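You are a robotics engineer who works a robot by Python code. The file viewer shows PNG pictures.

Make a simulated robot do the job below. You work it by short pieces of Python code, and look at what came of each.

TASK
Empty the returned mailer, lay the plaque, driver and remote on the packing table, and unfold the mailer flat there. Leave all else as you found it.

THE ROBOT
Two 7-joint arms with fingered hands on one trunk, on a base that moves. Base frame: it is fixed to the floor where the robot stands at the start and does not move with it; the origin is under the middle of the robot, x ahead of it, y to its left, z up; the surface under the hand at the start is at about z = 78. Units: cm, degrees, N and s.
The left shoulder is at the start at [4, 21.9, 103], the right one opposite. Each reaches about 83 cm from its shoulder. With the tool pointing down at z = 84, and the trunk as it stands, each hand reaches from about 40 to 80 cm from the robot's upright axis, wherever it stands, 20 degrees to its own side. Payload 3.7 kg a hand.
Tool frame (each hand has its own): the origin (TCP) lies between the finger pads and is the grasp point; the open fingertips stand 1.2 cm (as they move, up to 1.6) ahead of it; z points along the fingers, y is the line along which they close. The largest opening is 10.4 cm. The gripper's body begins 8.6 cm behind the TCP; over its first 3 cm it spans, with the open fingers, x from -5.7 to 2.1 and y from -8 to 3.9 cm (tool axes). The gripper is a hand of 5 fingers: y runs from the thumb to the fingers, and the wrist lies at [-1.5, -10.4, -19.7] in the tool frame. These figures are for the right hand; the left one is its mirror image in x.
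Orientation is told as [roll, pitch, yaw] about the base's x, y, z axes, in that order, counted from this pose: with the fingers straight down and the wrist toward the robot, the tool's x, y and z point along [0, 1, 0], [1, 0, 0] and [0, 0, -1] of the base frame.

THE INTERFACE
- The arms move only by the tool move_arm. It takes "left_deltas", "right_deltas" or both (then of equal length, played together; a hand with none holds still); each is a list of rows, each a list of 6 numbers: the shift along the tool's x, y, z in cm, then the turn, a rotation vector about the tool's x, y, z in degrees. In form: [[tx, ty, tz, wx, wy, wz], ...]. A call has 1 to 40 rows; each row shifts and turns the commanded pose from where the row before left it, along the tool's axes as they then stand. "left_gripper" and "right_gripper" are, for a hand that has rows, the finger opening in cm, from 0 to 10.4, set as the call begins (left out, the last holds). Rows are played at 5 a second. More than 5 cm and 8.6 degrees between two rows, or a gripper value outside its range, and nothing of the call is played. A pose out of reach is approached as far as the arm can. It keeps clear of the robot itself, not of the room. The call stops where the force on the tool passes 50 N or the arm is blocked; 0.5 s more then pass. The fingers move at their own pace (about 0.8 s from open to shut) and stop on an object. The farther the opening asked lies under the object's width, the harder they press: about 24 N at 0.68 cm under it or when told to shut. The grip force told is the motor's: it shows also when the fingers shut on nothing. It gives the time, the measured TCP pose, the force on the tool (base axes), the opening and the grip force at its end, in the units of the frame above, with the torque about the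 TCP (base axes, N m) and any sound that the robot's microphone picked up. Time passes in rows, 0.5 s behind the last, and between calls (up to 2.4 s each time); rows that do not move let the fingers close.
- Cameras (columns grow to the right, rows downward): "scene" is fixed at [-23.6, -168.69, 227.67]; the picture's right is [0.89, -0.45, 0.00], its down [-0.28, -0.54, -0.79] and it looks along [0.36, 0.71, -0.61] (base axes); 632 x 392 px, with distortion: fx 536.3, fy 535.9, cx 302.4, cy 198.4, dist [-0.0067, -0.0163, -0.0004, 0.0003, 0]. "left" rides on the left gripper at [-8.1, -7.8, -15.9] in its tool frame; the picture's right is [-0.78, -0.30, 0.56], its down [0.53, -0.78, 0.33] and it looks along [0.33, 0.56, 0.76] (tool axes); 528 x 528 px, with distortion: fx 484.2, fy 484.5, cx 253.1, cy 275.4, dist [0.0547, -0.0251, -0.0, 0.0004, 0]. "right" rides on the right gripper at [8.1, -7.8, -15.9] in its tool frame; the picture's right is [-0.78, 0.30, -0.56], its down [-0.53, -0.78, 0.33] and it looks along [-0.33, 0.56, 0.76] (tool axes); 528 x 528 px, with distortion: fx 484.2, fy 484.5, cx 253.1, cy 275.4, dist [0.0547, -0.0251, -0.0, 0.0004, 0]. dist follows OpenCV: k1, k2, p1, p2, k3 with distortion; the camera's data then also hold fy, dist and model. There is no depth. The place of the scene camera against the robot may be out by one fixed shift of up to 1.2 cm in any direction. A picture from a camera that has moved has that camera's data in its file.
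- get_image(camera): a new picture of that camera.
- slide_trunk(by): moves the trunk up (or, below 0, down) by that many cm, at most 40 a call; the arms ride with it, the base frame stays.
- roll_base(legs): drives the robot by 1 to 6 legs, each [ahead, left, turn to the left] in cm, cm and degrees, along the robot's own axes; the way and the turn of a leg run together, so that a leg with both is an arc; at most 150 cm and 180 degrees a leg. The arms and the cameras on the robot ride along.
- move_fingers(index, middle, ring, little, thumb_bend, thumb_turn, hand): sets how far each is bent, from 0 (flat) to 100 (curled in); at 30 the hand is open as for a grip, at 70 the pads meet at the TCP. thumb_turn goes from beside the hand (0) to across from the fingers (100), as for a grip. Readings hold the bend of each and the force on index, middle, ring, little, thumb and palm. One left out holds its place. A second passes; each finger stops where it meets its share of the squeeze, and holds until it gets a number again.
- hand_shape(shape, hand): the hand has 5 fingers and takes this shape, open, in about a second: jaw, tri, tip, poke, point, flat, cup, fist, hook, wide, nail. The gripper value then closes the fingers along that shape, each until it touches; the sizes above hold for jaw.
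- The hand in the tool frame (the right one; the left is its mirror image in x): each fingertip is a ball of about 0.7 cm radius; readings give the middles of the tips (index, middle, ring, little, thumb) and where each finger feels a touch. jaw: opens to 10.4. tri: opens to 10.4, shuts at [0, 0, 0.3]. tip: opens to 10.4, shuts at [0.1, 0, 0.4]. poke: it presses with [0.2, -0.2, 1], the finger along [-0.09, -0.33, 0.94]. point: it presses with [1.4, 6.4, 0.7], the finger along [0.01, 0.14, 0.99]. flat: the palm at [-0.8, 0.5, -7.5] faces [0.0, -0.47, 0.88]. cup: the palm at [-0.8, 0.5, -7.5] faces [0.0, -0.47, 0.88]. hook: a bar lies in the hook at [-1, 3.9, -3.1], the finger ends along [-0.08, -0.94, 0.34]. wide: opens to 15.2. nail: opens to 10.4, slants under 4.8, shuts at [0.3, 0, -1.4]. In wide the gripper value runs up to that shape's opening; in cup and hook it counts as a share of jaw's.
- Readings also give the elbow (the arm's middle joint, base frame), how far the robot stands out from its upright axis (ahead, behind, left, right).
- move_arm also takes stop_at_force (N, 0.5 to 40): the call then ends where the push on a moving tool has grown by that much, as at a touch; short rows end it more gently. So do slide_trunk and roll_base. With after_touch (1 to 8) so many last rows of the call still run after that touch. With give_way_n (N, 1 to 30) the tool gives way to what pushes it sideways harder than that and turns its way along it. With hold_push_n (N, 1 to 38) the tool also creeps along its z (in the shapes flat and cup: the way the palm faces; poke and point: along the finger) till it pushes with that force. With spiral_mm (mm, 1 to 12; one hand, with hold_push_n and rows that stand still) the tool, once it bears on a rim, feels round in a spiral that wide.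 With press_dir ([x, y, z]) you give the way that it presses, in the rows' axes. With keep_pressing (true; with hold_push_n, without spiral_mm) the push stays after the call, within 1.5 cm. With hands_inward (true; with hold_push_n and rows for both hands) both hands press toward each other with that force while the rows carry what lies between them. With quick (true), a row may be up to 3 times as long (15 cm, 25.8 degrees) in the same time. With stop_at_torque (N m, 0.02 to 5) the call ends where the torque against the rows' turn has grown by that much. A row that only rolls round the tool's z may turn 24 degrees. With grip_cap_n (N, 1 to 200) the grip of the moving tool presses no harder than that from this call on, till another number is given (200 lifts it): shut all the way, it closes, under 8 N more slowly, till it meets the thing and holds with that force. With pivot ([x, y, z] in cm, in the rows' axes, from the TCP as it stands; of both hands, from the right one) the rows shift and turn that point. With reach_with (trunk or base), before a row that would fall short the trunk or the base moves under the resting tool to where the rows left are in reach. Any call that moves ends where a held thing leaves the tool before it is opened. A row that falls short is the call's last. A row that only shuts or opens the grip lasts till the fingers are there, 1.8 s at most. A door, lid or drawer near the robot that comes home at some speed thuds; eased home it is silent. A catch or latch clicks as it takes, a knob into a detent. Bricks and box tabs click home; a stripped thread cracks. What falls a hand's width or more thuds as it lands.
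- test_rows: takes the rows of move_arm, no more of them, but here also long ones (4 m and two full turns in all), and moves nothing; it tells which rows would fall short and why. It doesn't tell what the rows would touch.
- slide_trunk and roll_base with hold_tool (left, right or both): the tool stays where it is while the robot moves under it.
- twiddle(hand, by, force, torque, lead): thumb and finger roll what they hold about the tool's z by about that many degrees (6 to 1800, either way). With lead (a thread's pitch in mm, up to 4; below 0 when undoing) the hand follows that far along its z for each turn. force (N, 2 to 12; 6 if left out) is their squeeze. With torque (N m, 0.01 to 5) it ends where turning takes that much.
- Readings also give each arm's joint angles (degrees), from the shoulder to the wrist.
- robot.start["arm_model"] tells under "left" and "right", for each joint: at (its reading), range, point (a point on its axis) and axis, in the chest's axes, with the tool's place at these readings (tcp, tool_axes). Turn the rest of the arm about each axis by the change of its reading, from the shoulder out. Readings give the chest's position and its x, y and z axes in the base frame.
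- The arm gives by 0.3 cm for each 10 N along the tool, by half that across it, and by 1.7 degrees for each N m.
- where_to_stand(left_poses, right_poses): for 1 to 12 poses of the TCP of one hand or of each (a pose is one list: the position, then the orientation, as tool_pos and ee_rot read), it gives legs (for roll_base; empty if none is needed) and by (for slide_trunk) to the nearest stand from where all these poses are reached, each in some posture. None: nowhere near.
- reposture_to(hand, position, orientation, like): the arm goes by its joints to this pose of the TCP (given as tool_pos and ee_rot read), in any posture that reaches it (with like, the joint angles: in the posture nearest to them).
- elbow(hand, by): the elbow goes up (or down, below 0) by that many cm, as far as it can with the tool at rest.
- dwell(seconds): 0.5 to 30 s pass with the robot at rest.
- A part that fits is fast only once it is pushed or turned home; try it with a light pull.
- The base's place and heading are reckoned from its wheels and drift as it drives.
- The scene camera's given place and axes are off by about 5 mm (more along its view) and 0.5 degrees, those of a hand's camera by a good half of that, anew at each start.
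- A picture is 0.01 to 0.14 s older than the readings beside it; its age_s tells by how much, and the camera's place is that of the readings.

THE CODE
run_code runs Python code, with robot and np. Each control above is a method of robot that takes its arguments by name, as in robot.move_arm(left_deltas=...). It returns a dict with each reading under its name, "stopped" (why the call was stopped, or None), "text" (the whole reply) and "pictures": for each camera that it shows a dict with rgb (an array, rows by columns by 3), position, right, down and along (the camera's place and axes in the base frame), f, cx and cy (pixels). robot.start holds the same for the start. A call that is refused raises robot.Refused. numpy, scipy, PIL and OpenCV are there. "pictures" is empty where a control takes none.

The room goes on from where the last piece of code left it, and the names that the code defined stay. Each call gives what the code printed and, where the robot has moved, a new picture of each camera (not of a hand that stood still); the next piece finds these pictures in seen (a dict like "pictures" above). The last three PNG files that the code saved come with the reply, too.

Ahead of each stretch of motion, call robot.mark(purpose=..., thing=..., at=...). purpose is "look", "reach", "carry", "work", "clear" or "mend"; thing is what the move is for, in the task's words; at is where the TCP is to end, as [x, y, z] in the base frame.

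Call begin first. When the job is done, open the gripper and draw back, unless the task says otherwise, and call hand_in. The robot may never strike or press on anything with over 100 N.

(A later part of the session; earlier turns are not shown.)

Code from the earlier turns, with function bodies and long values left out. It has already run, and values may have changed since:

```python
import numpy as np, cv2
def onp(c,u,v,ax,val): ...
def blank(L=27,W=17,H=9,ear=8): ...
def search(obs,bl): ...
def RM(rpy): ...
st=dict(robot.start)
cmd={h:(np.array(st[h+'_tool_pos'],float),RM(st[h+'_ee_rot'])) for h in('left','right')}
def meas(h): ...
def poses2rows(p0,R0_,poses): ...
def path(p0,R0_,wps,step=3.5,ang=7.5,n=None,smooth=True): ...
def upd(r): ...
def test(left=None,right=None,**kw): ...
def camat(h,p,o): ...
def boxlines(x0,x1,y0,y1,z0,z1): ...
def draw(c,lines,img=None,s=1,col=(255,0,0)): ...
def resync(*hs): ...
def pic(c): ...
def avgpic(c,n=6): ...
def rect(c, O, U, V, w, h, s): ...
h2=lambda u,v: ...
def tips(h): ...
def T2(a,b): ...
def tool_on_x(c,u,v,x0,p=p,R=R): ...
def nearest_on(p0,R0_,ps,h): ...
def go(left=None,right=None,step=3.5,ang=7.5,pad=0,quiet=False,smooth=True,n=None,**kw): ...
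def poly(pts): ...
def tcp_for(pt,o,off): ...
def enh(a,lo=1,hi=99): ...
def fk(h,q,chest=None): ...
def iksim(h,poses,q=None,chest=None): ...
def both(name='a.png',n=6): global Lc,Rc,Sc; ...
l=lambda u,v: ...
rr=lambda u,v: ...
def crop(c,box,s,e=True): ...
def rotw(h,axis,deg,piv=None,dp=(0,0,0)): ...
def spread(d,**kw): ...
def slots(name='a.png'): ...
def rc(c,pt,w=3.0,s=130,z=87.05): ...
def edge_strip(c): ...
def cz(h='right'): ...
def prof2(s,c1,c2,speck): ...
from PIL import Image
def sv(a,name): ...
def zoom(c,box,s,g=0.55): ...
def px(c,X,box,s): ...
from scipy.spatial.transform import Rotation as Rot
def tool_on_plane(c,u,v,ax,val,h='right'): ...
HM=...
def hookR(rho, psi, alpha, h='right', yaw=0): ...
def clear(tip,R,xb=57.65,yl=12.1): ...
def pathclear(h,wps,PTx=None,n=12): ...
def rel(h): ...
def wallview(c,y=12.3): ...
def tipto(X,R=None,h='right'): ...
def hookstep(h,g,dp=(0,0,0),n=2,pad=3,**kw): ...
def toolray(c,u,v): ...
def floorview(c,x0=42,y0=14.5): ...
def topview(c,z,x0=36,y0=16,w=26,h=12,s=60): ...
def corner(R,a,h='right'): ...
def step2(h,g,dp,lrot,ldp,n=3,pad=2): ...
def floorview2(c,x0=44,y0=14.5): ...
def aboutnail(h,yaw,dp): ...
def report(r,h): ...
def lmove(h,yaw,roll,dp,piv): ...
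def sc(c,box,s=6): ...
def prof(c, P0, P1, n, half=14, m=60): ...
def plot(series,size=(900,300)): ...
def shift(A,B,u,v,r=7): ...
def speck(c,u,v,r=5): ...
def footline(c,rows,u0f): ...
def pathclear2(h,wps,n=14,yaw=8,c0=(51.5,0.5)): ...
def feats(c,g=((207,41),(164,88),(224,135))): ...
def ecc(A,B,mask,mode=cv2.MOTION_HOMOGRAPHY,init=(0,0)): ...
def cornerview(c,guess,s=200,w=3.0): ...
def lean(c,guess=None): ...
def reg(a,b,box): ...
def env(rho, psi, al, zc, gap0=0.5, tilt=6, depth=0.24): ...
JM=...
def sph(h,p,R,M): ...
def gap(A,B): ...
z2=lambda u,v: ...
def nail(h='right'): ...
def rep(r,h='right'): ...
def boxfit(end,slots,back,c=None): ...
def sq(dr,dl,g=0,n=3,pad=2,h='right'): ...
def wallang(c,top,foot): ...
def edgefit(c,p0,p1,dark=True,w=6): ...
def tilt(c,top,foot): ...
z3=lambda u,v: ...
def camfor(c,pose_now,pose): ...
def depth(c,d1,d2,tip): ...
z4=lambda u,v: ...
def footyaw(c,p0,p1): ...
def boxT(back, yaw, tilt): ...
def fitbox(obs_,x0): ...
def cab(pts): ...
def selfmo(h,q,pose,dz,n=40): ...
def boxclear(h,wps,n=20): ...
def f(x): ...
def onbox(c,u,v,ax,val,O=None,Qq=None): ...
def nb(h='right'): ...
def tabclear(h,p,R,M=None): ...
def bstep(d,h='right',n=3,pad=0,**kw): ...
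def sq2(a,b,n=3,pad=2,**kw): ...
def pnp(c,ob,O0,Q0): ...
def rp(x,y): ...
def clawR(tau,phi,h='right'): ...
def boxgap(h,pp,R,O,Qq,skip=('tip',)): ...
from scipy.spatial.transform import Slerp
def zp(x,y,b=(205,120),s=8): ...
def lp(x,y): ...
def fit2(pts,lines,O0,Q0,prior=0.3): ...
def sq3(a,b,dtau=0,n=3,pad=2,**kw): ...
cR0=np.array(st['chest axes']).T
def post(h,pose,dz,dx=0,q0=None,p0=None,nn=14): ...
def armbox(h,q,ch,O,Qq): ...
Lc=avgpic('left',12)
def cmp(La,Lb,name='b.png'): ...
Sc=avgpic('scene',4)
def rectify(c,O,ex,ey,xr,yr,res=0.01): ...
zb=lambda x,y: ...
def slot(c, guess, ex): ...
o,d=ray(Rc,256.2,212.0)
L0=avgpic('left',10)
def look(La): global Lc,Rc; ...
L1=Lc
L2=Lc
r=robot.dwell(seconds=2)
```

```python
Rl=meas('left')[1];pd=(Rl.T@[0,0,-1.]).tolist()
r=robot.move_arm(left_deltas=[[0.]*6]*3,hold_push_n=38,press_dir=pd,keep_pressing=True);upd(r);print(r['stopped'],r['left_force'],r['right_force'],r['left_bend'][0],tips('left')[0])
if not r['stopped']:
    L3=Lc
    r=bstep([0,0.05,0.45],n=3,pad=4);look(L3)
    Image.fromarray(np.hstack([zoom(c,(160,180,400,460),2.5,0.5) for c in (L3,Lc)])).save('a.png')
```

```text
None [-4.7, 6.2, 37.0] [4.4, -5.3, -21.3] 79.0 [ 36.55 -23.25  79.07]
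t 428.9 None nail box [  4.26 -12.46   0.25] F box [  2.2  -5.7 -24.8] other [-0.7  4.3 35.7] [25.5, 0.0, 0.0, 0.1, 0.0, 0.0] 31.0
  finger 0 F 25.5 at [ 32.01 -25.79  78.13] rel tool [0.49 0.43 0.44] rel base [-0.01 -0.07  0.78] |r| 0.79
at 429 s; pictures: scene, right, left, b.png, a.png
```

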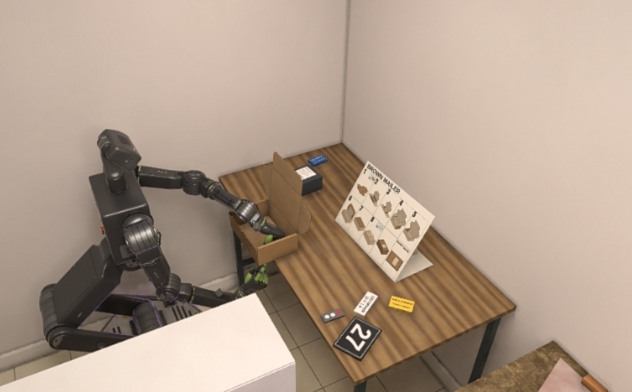

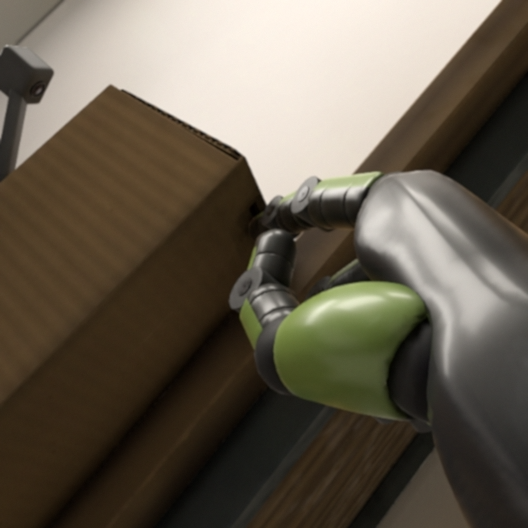

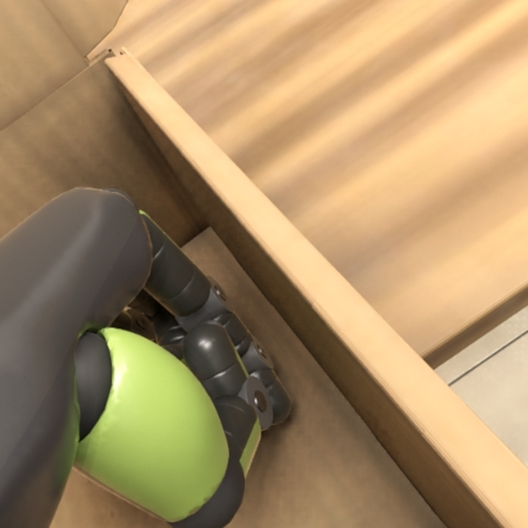

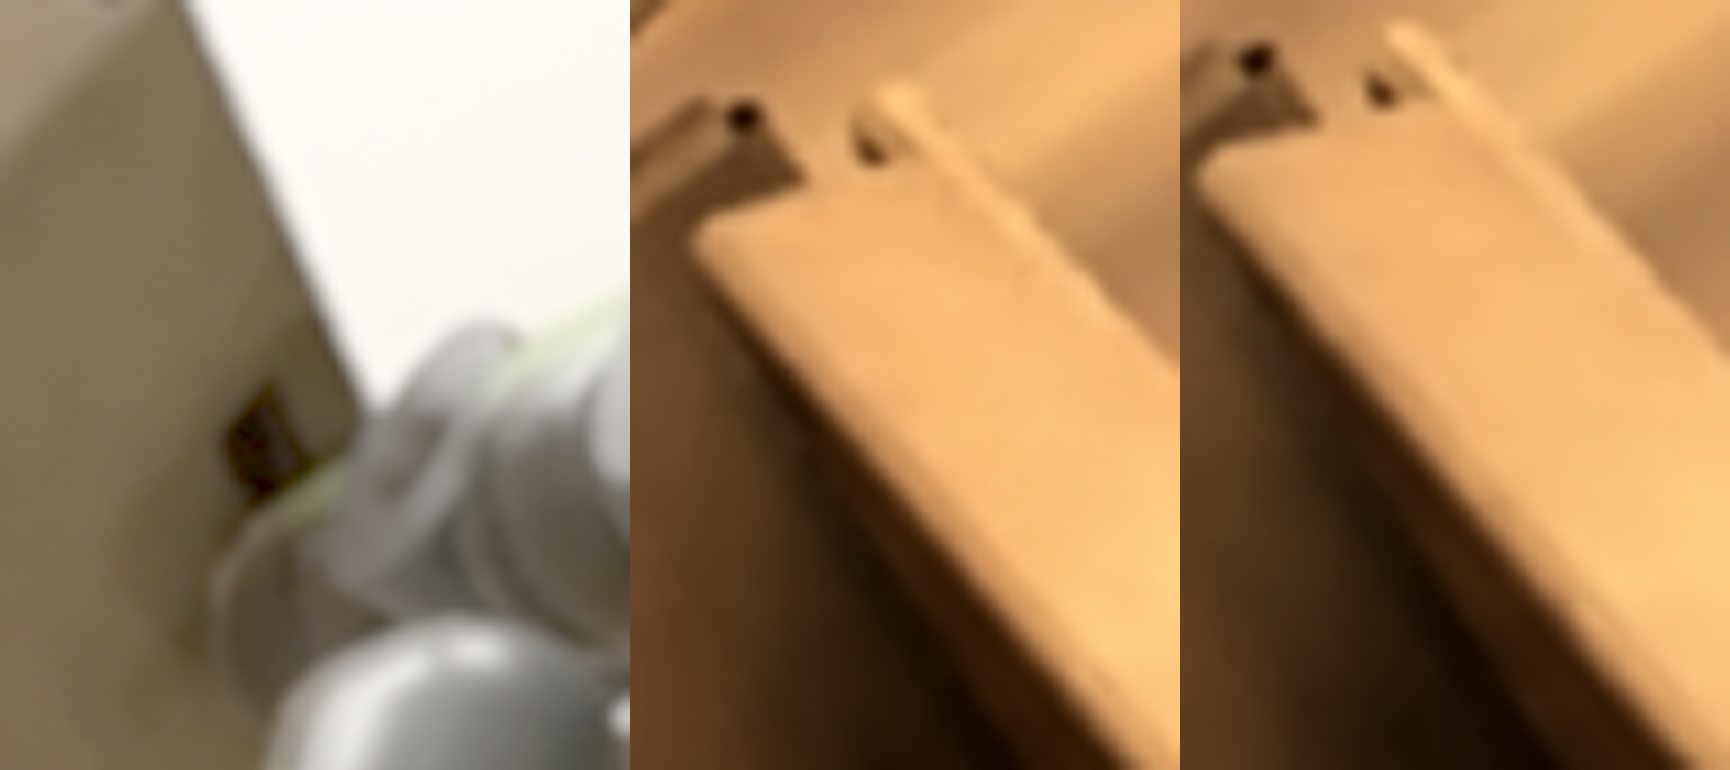

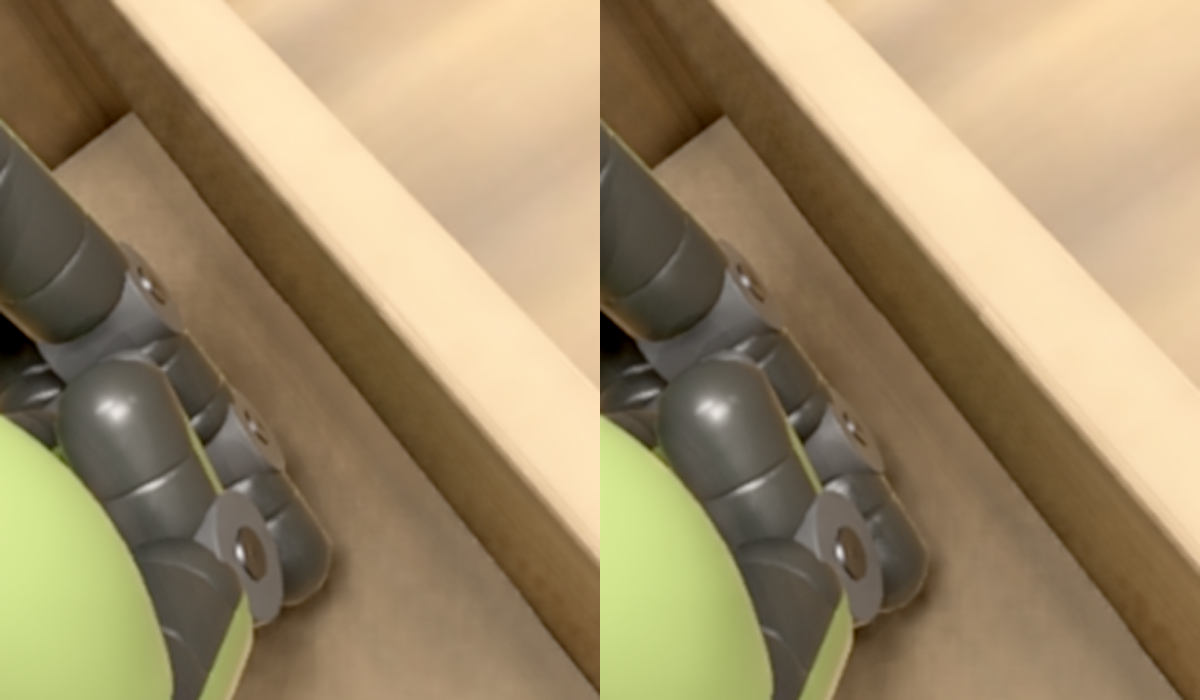

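```python
def edgeat(c,v,u0,u1,sign):
    g=np.asarray(c['rgb'],float).mean(2)[v-2:v+3]
    # slanted edge: shift rows along the slope
    pr_=np.mean([np.interp(np.arange(u0,u1,0.1)+(k-2)*0.85,np.arange(528),g[k]) for k in range(5)],0)
    dd=np.convolve(np.gradient(pr_),np.ones(15)/15,'same')*sign
    return u0+0.1*np.argmax(dd)
def lean(c,zf=78.4):
    o=[]
    for v in (260,340,420):
        uf=212+(v-228)*0.79;ur=235+(v-228)*0.95
        f_=edgeat(c,v,uf-14,uf+12,-1);r_=edgeat(c,v,ur-16,ur+16,1)
        o.append((onp(c,f_,v,2,zf),onp(c,r_,v,2,87.0)))
    F=np.array([a for a,b in o]);Rr=np.array([b for a,b in o])
    pf=np.polyfit(F[:,0],F[:,1],1);pr_=np.polyfit(Rr[:,0],Rr[:,1],1)
    return round(np.polyval(pf,36),2),round(np.polyval(pr_,36),2),round(np.polyval(pf,36)-np.polyval(pr_,36),2),round(np.degrees(pf[0]),1),round(np.degrees(pr_[0]),1),np.round(c['position'],2)
for c in (L0,L1,L2,L3,Lc): print(lean(c))
Image.fromarray(np.hstack([zoom(c,(150,130,260,260),8,0.35) for c in (L3,Lc)])).save('a.png')
```

```text
(np.float64(-25.45), np.float64(-25.72), np.float64(0.26), np.float64(2.9), np.float64(3.0), array([ 29.66, -25.11,  95.65]))
(np.float64(-25.47), np.float64(-25.75), np.float64(0.28), np.float64(3.3), np.float64(3.2), array([ 29.75, -25.18,  95.64]))
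(np.float64(-25.48), np.float64(-25.76), np.float64(0.28), np.float64(3.0), np.float64(2.9), array([ 29.92, -25.19,  95.73]))
(np.float64(-25.49), np.float64(-25.77), np.float64(0.28), np.float64(3.0), np.float64(2.9), array([ 29.87, -25.21,  95.77]))
(np.float64(-25.3), np.float64(-25.69), np.float64(0.39), np.float64(2.8), np.float64(2.7), array([ 30.08, -25.15,  95.32]))
at 429 s; pictures: a.png
```

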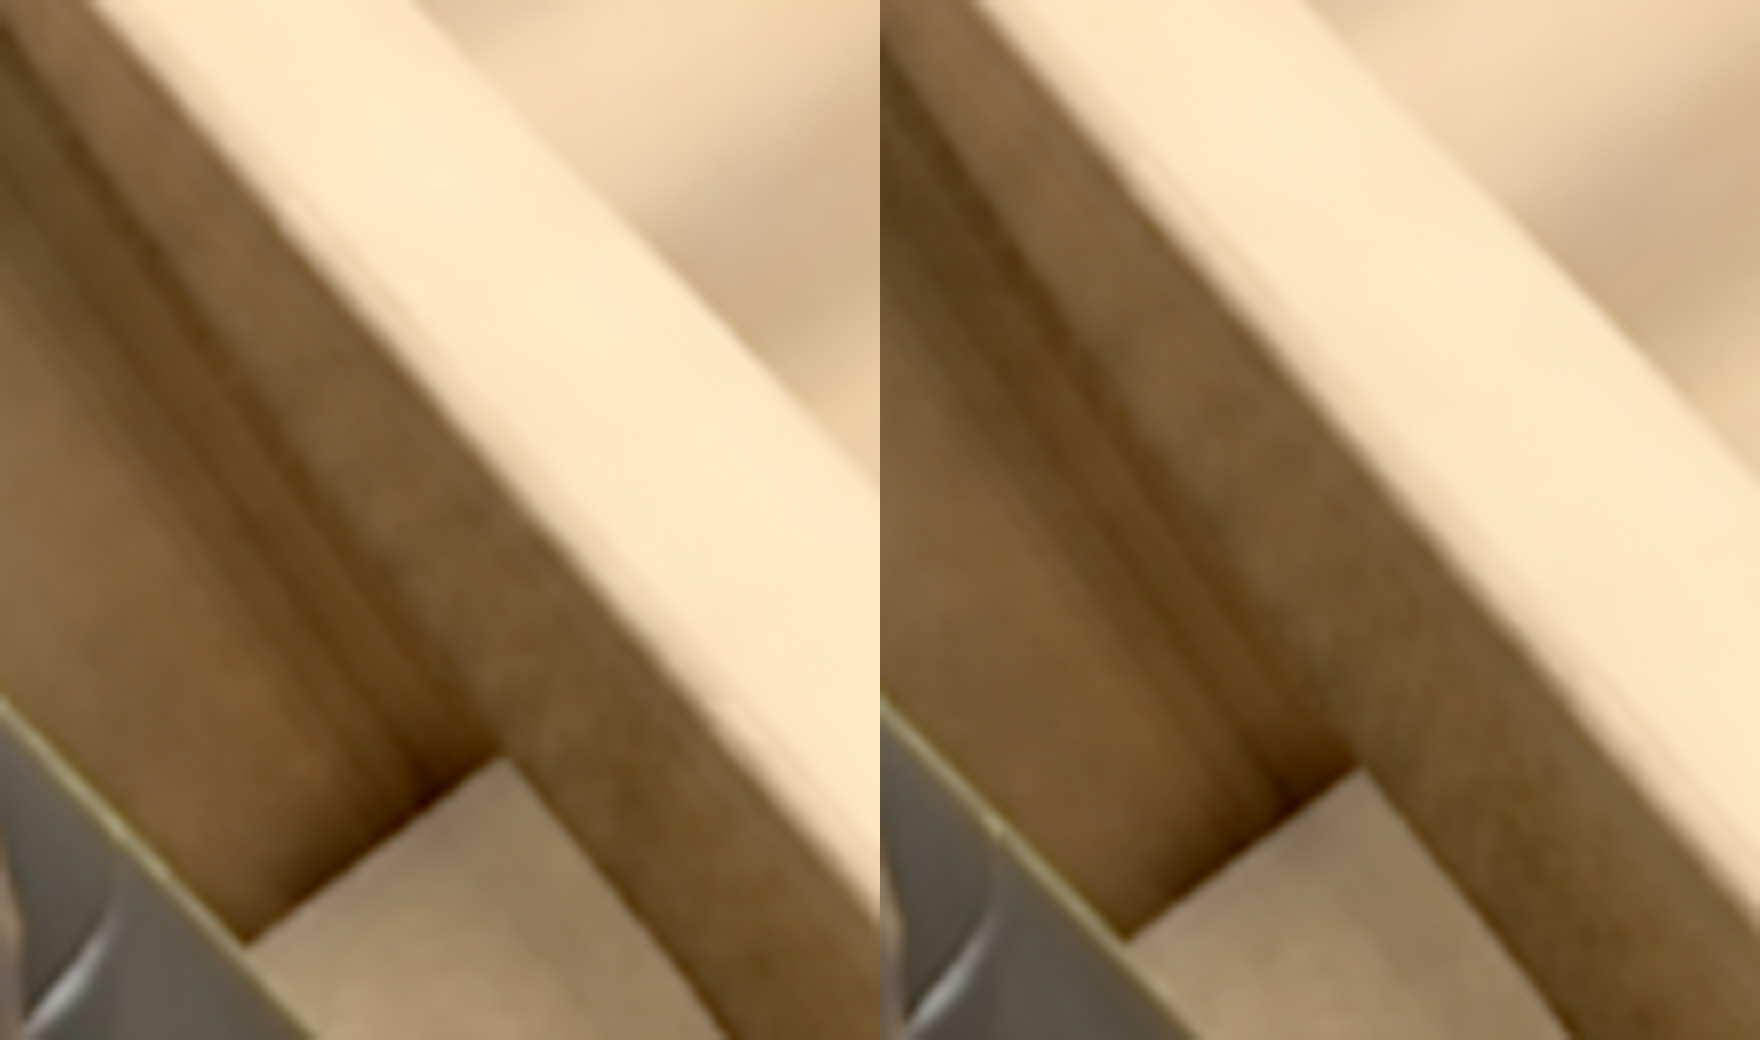

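```python
L4=Lc
r=bstep([0.1,0.3,0.05],n=2,pad=3);look(L4);print(lean(Lc))
```

```text
t 430.1 None nail box [  4.12 -12.45   0.57] F box [  0.5  -4.1 -25.6] other [ 1.8  2.6 36.8] [25.4, 0.0, 0.0, 0.0, 0.0, 0.0] 28.0
  finger 0 F 25.4 at [ 31.88 -25.82  78.47] rel tool [0.5  0.47 0.44] rel base [-0.01 -0.11  0.81] |r| 0.82
(np.float64(-25.19), np.float64(-25.6), np.float64(0.41), np.float64(2.7), np.float64(2.7), array([ 30.18, -25.07,  95.42]))
at 430 s; pictures: scene, right, b.png
```

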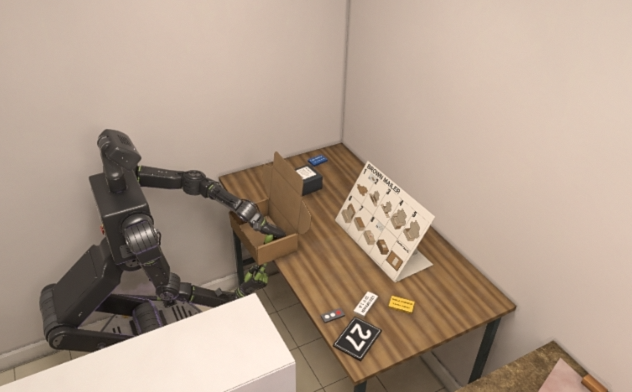

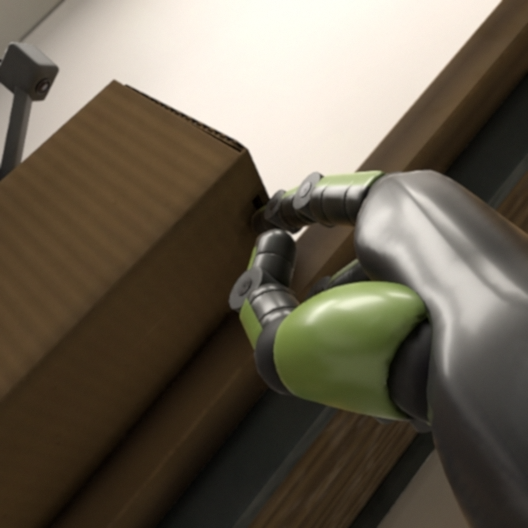

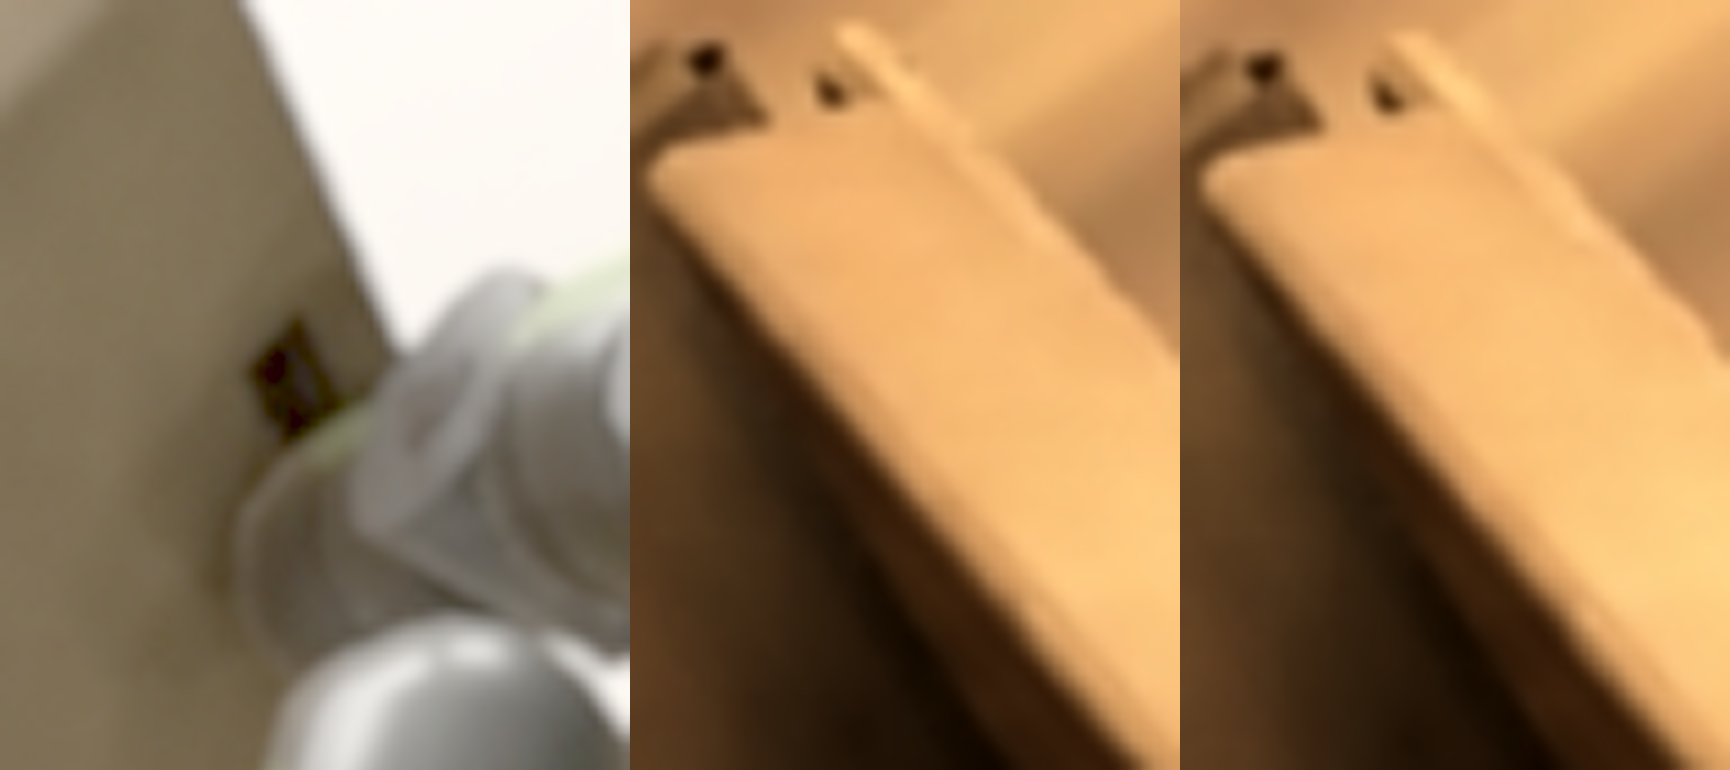

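```python
L5=Lc
robot.mark(purpose='clear',thing='lock tab of the mailer',at=(cmd['right'][0]+[0,-1,-3.5]).round(1).tolist())
p0=cmd['right'][0]
r=go(right=[(p0+[0,-0.3,-1.6],None,0.8),(p0+[0,-1.2,-3.6],None,1.2)],pad=2,smooth=False,quiet=True);rep(r)
look(L5);print(lean(Lc));Rc=avgpic('right',20);Image.fromarray(zoom(Rc,(170,110,290,250),8,0.4)).save('a.png')
```

```text
t 431.8 None F [-0.33, 0.06, 0.1] other [2.25, 1.98, 39.33] tip [ 31.9  -26.27  75.29] nail [ 32.   -26.44  76.18] [1.34, 6.32, -0.01] 28.0 [134.5, -31.1, -76.2]
  other [38.29, -23.31, 78.07] [-15.8, 0.1, -12.0] [40.6, 0.0, 0.0, 0.0, 0.0, 0.0]
(np.float64(-25.38), np.float64(-25.78), np.float64(0.41), np.float64(2.7), np.float64(2.7), array([ 29.86, -25.11,  95.74]))
at 432 s; pictures: scene, right, left, b.png, a.png
```

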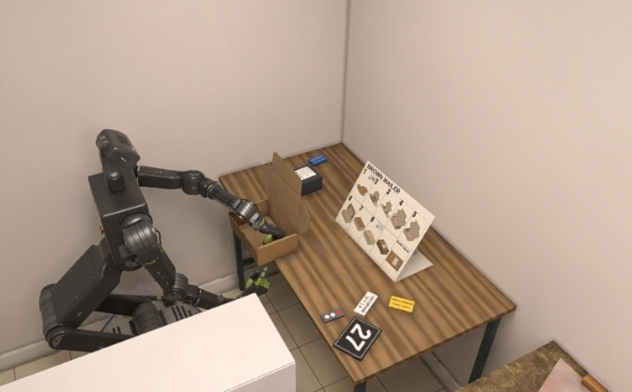

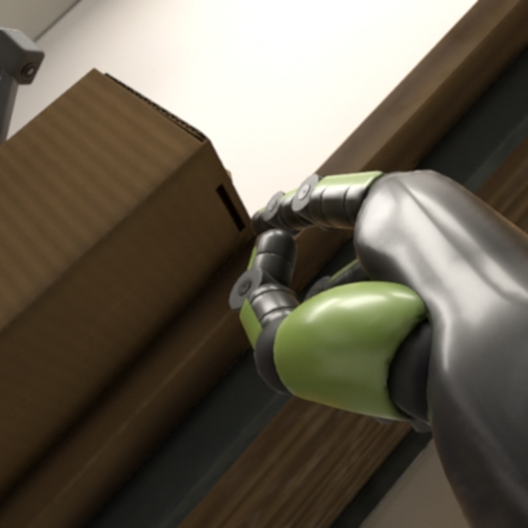

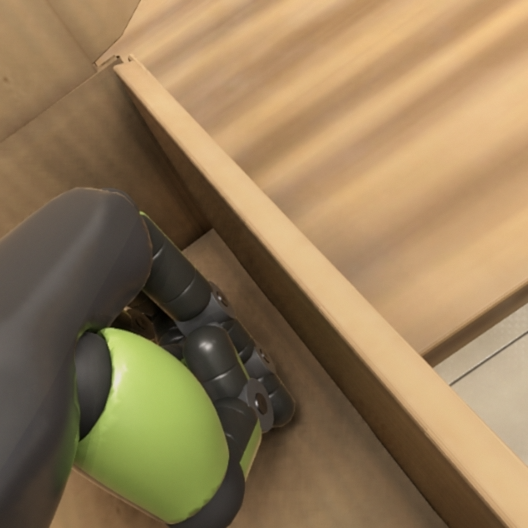

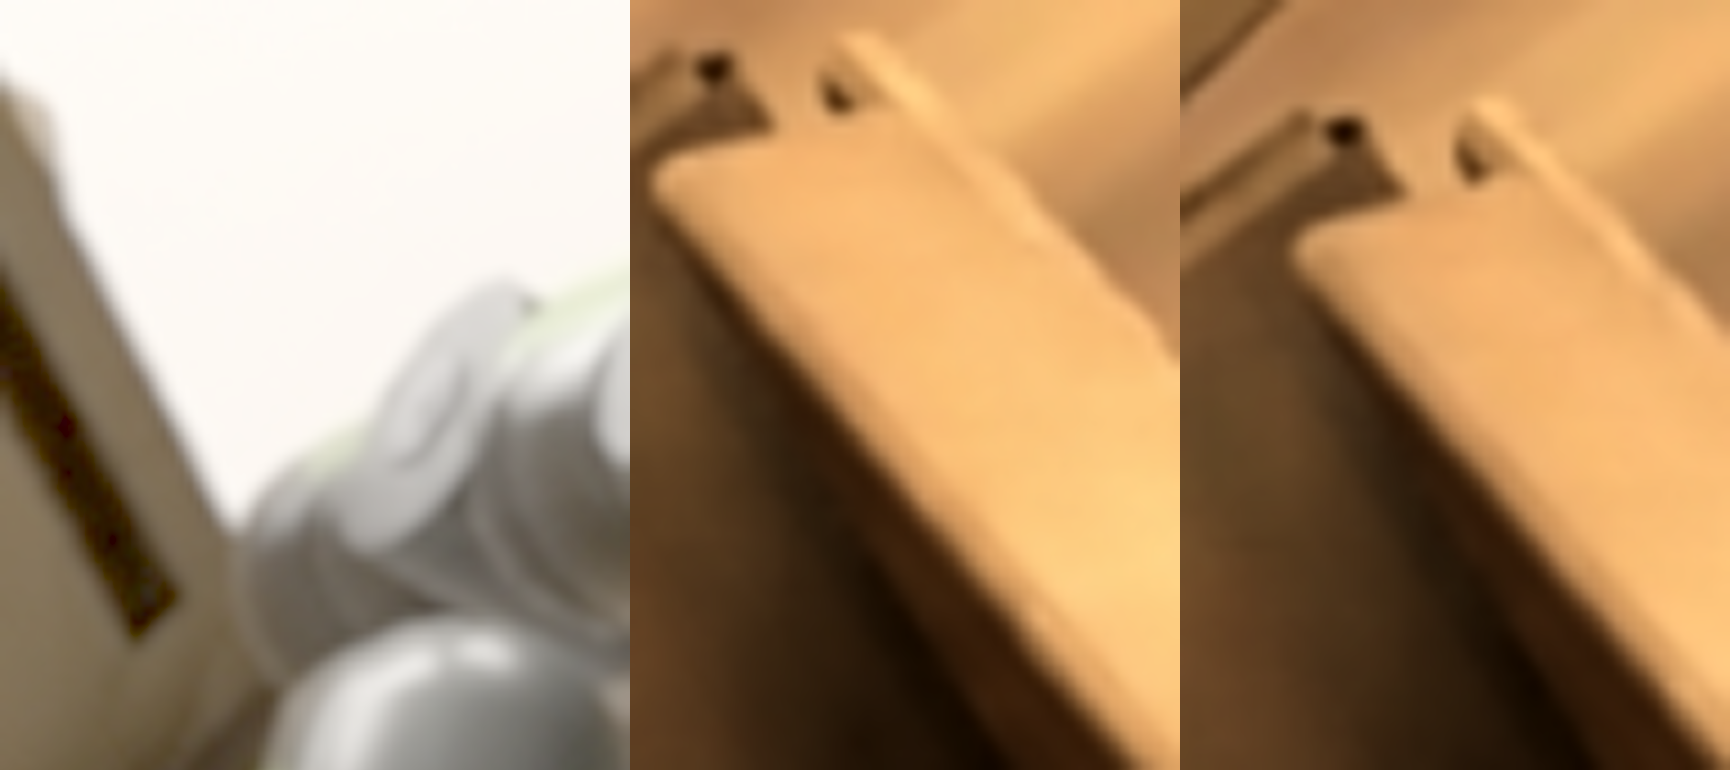

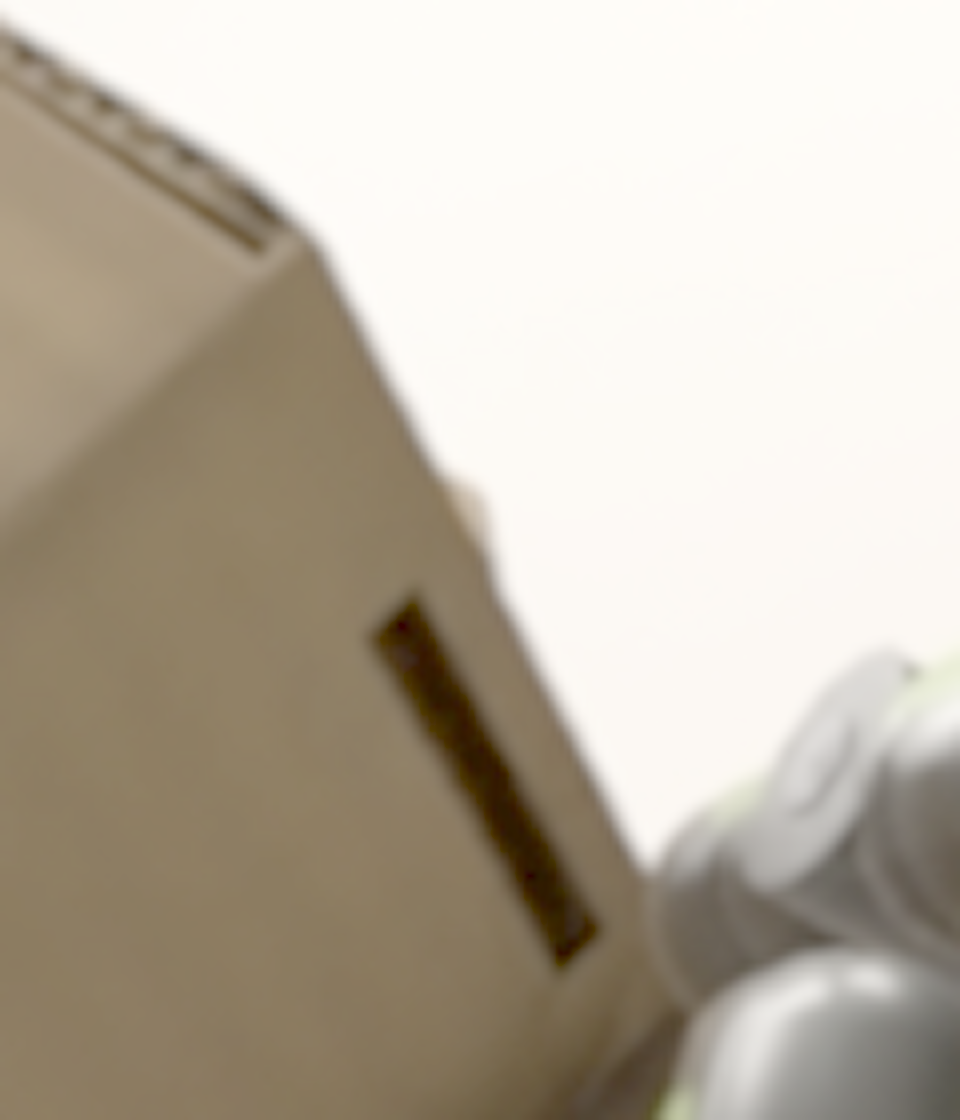

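```python
ob2={'card':[(68.7,-14.7),(71.1,-59),(92,-57.6),(89.6,-13.5)],'dark':[(62.5,6),(77,6.3),(77,20),(62.5,19)],'led':[(78,24),(89,24),(89,33),(78,33)],'yel':[(61.5,-62.5),(73,-62.5),(73,-74),(61.5,-74)],
 'goods':[(38,-57.5),(61,-57.3),(61,-85),(36,-85)]}
o=search(ob2,blank())
for th,on,x,y in o:
    c,s_=np.cos(np.radians(th)),np.sin(np.radians(th));M=np.array([[c,-s_],[s_,c]])
    rid=[(M@[0,k*23]+[x,y])[0].round() for k in(1,-1)]
    if on>0.55: print(th,on,x,y,rid)
Sc=avgpic('scene',8)
Image.fromarray(rect(Sc,(110,45,77.95),(0,-1,0),(-1,0,0),140,85,9)).save('a.png')
```

```text
Traceback (most recent call last):
  File "code276", line 3, in <module>
    o=search(ob2,blank())
  File "code4", line 31, in search
    O=rast(list(obs.values())+[[(-20,39),(130,39),(130,70),(-20,70)],[(105,-130),(130,-130),(130,70),(105,70)]],X0,Y0,NX,NY).astype(float)
      ~~~~^^^^^^^^^^^^^^^^^^^^^^^^^^^^^^^^^^^^^^^^^^^^^^^^^^^^^^^^^^^^^^^^^^^^^^^^^^^^^^^^^^^^^^^^^^^^^^^^^^^^^^^^^^^^^^^^^^
  File "code4", line 27, in rast
    p=np.array(p,float); q=np.stack([(p[:,1]-y0)/res,(p[:,0]-x0)/res],1)
                                     ~~~~~~~~~~~^~~~
ValueError: setting an array element with a sequence. The requested array has an inhomogeneous shape after 2 dimensions. The detected shape was (60, 7) + inhomogeneous part.
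at 432 s; pictures: none, as the robot has not moved
```

```python
res=0.5
o=search(ob2,blank(27.2,17.7,9,8.3))
for th,on,x,y in o:
    c,s_=np.cos(np.radians(th)),np.sin(np.radians(th));M=np.array([[c,-s_],[s_,c]])
    rid=[float((M@[0,k*23]+[x,y])[0].round()) for k in(1,-1)]
    if on>0.5: print(th,on,x,y,rid)
Sc=avgpic('scene',8)
Image.fromarray(rect(Sc,(110,45,77.95),(0,-1,0),(-1,0,0),140,85,9)).save('a.png')
```

```text
-180 0.65 50.0 -24.5 [50.0, 50.0]
-175 0.65 50.0 -24.0 [52.0, 48.0]
-170 0.62 48.0 -23.5 [52.0, 44.0]
-165 0.6 47.0 -23.0 [53.0, 41.0]
-160 0.56 45.5 -23.5 [53.0, 38.0]
-155 0.55 45.5 -1.0 [55.0, 36.0]
-150 0.53 44.5 -3.5 [56.0, 33.0]
-100 0.51 38.0 0.5 [61.0, 15.0]
-95 0.57 39.5 -2.5 [62.0, 17.0]
-90 0.63 41.0 -5.0 [64.0, 18.0]
-85 0.68 42.0 -7.5 [65.0, 19.0]
-80 0.72 43.0 -9.5 [66.0, 20.0]
-75 0.71 41.5 -12.0 [64.0, 19.0]
-70 0.57 34.0 -12.5 [56.0, 12.0]
-65 0.6 34.5 -13.0 [55.0, 14.0]
-60 0.64 35.5 -14.0 [55.0, 16.0]
-55 0.62 34.0 -15.0 [53.0, 15.0]
-50 0.61 33.0 -16.5 [51.0, 15.0]
-45 0.58 31.0 -18.5 [47.0, 15.0]
-40 0.54 29.0 -20.5 [44.0, 14.0]
-35 0.53 28.5 4.5 [42.0, 15.0]
-30 0.51 28.0 2.0 [40.0, 16.0]
30 0.54 29.0 -23.0 [18.0, 40.0]
35 0.57 31.0 -25.0 [18.0, 44.0]
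40 0.58 31.0 -26.5 [16.0, 46.0]
45 0.59 31.5 -27.5 [15.0, 48.0]
50 0.6 32.5 -25.5 [15.0, 50.0]
55 0.62 34.0 -27.5 [15.0, 53.0]
60 0.65 36.0 -29.5 [16.0, 56.0]
65 0.63 36.0 -32.0 [15.0, 57.0]
70 0.6 35.5 -33.0 [14.0, 57.0]
75 0.57 35.0 -34.5 [13.0, 57.0]
80 0.58 36.5 -7.0 [14.0, 59.0]
85 0.54 36.0 -9.5 [13.0, 59.0]
90 0.63 41.0 -5.0 [18.0, 64.0]
95 0.63 42.0 -7.5 [19.0, 65.0]
100 0.62 43.0 -9.5 [20.0, 66.0]
105 0.61 43.5 -11.5 [21.0, 66.0]
110 0.57 42.5 -14.0 [21.0, 64.0]
115 0.53 41.5 -17.0 [21.0, 62.0]
150 0.51 43.5 -21.5 [32.0, 55.0]
155 0.54 44.5 -23.0 [35.0, 54.0]
160 0.57 46.0 -23.5 [38.0, 54.0]
165 0.56 45.0 -23.0 [39.0, 51.0]
170 0.61 47.5 -23.5 [44.0, 51.0]
175 0.65 50.0 -19.0 [48.0, 52.0]
at 432 s; pictures: a.png
```

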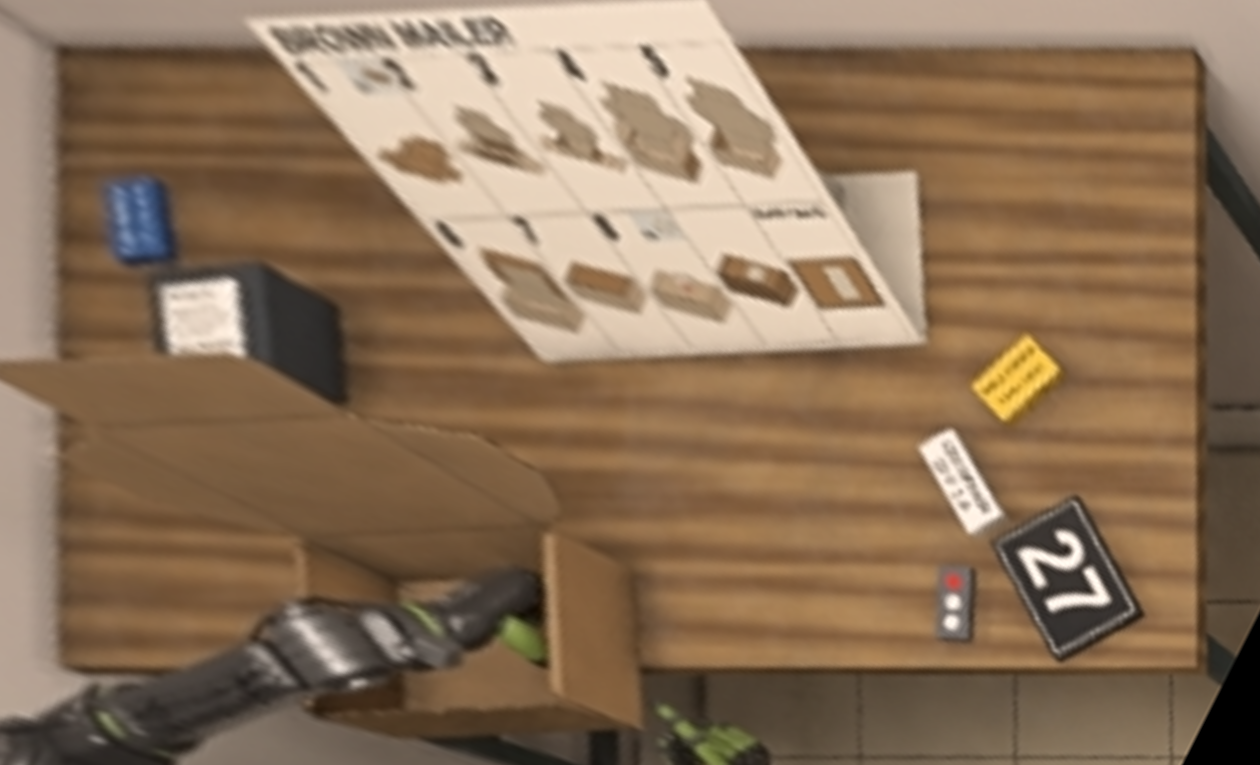

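```python
Rl=meas('left')[1];pd=(Rl.T@[0,0,-1.]).tolist()
rows=[(Rl.T@[a_,0,0]).tolist()+[0,0,0] for a_ in (0,0,0.8,1.4,1.6,1.6,1.2)]
robot.mark(purpose='carry',thing='mailer',at=(meas('left')[0]+[6.6,0,1]).round(1).tolist())
r=robot.move_arm(left_deltas=rows,hold_push_n=9,press_dir=pd);upd(r);rep(r,'left')
both('a.png',6);print(lean.__name__,onp(Lc,212,230,2,78.3))
```

```text
t 433.1 None F [-7.1, 0.3, 21.7] other [-0.6, -0.9, -0.2] tip [ 38.72 -23.79  79.11] nail [ 39.21 -24.47  78.75] [-0.45, -0.66, -0.13] 74.0 [-15.5, -0.3, -11.9]
  finger 0 F 21.6 at [ 38.81 -23.39  78.26] rel tool [0.63 0.   0.71] rel base [ 0.09  0.41 -0.85] |r| 0.95
  other [31.69, -21.4, 71.11] [134.5, -31.0, -76.2] [0.0, 0.0, 0.1, 0.0, 0.0, 0.1]
  TEXT ['left hand out of reach, approached as far as the arm can: row 4 (row 4: joint 2 at its end (1 is at the shoulder); short by 0.7 cm and 0.0 degrees)']
lean [ 47.3  -24.84  78.3 ]
at 433 s; pictures: scene, left, a.png
```

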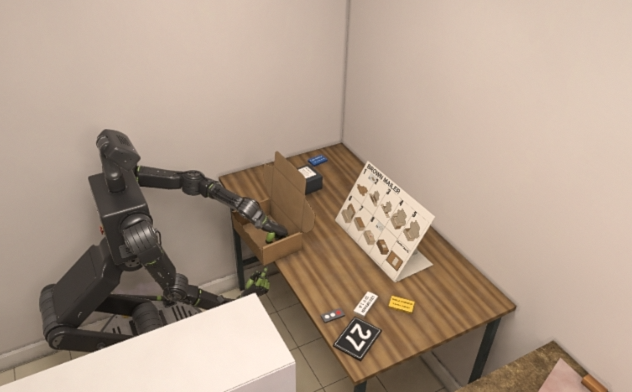

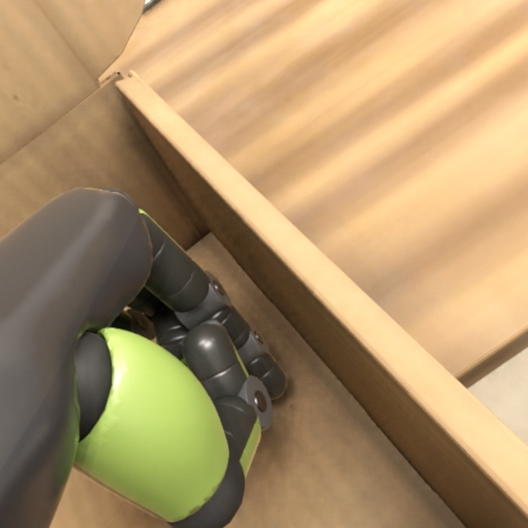

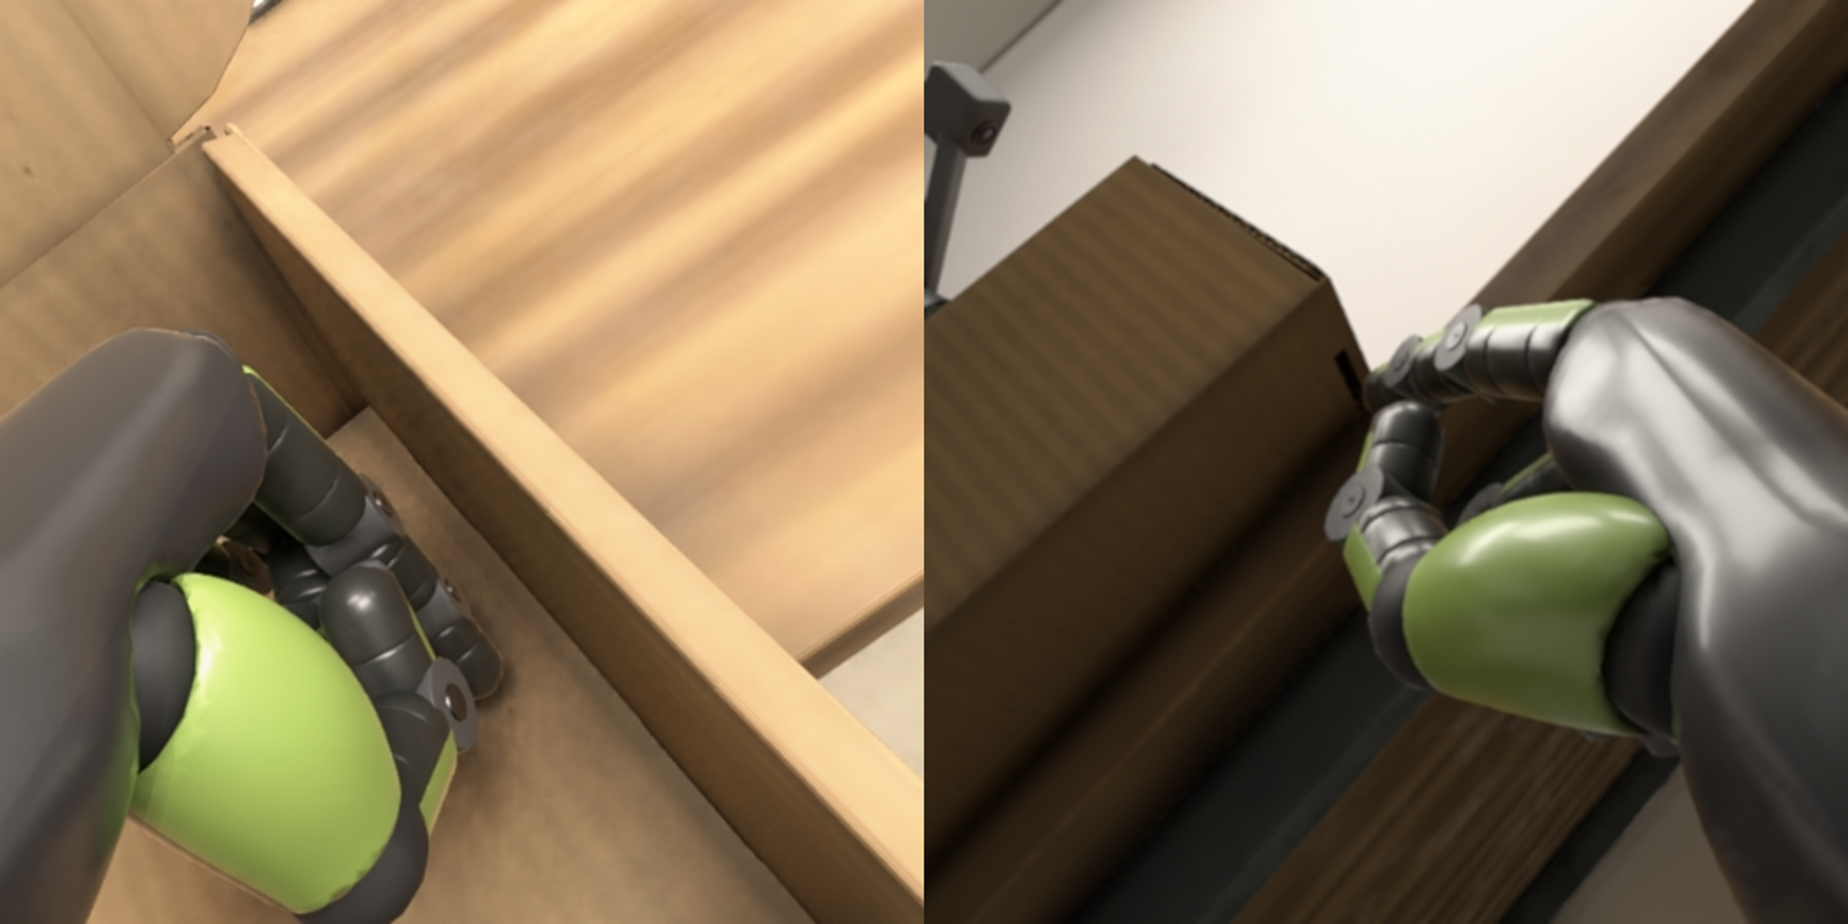

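```python
resync();print(JM)
FM={k:v for k,v in HM.items() if k not in('tip','dip','pip')};FM['iP']=((0.8,2.3,-3.0),0.95);FM['iD']=((0.6,-0.2,-3.3),0.85)
cp0=np.array(st['chest position']);ch=(cp0+[0,0,16],cR0)
RRh=RM([0,-15,12]);RLf=RM([0,-18,-20])
pRh=np.array([30.2,-9.3,86.0])-RRh@[-1.1,3.2,0.4]
pLf=np.array([47.4,-8.5,85.9])-RLf@[2.9,2.3,-3.5]
print(pRh,pLf)
print(gap(sph('right',pRh,RRh,JM),sph('left',pLf,RLf,FM)))
p1=np.array([24,-23,87.1]);R1_=cmd['right'][1]
q=iksim('right',[(p1-[0,0,16],R1_)])[0][0]
WR=[(np.array([25,-19,92.]),Slerp([0,1],Rot.from_matrix([R1_,RRh]))(0.5).as_matrix()),(pRh+[-1,-3,6],RRh)]
o=iksim('right',path(p1,R1_,WR),q,ch);print([round(cab(fk('right',q_,ch)[2]),1) for q_,e_,_ in o],o[-1][0].round(),o[-1][1].round(1),max(x[2] for x in o))
qR=iksim('right',[(pRh,RRh)],o[-1][0],ch)[0][0]
ql=iksim('left',path(cmd['left'][0]+[0,0,16],cmd['left'][1],[(pLf,RLf)]),None,ch)[-1];print(ql)
def armpts(h,q,ch=None):
    pts=fk(h,q,ch)[2];return np.linspace(pts[3],pts[5],10)
A=armpts('left',ql[0],ch);B=armpts('right',qR,ch);print('forearms',np.linalg.norm(A[:,None]-B[None],axis=2).min())
print(min((round(float(np.linalg.norm(A-c,axis=1).min()-r_-4.2),1),k) for k,(c,r_) in sph('right',pRh,RRh,JM).items()))
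for P in path(p1,R1_,WR): print(boxgap('right',*P,np.array([29.3,-13.6,77.97]),np.eye(3),skip=())[0],end=' ')
```

```text
{'i': ((0.6, 1, 0.4), 0.7), 'm': ((-1.1, 1, 0.4), 0.7), 'r': ((-2.7, 1, 0), 0.7), 'l': ((-4.2, 1.2, -1.2), 0.7), 't': ((0, -1, 0.3), 0.7), 'iP': ((1, 3.6, -4), 0.95), 'lP': ((-4.6, 3.2, -5), 0.9), 'iM': ((1.2, 2.9, -8.5), 1.15), 'lM': ((-4.7, 2.3, -9.2), 1.1), 'palmL': ((-4.2, -3, -13), 1.8), 'back': ((-1, 0, -13), 2), 'tI': ((0, -3, -2), 1), 'tM': ((0.3, -4.8, -5), 1.3), 'tC': ((0.3, -5, -10), 2.2), 'wrist': ((-1.5, -10.4, -19.7), 4.2), 'cam': ((8.1, -7.8, -15.9), 2.8)}
[26.85 -8.89 85.56] [ 45.37 -10.85  81.86]
[(-0.4, 'lM', 'cam'), (0.2, 'lP', 'cam'), (0.6, 'iM', 'wrist')]
[27.5, 26.3, 25.3, 24.5, 24.0, 23.6, 23.5, 23.8, 22.3, 11.7, 12.6, 13.8, 14.8, 24.7, 31.4, 27.0] [ 105.   58. -147.  141.  163.   60.  -59.] [  9.  -41.5 125.1] 0.4374810027066296
(array([  70.06,   -5.82, -102.23,   56.69,   19.39,  -44.21,   81.28]), array([ 18.14,  20.59, 107.28]), np.float64(4.5072055028567963e-05))
forearms 21.888696757262366
(0.5, 'iM')
(3.47, 'lP') (3.59, 'lP') (3.66, 'lP') (3.7, 'lP') (3.97, 'lP') (4.52, 'lP') (5.28, 'lP') (6.06, 'lP') (6.62, 'lP') (7.04, 'lP') (7.26, 'rP') (7.43, 'rP') (7.45, 'mP') (6.94, 'tip') (6.25, 'tip') (5.53, 'tip')
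at 433 s; pictures: none, as the robot has not moved
```

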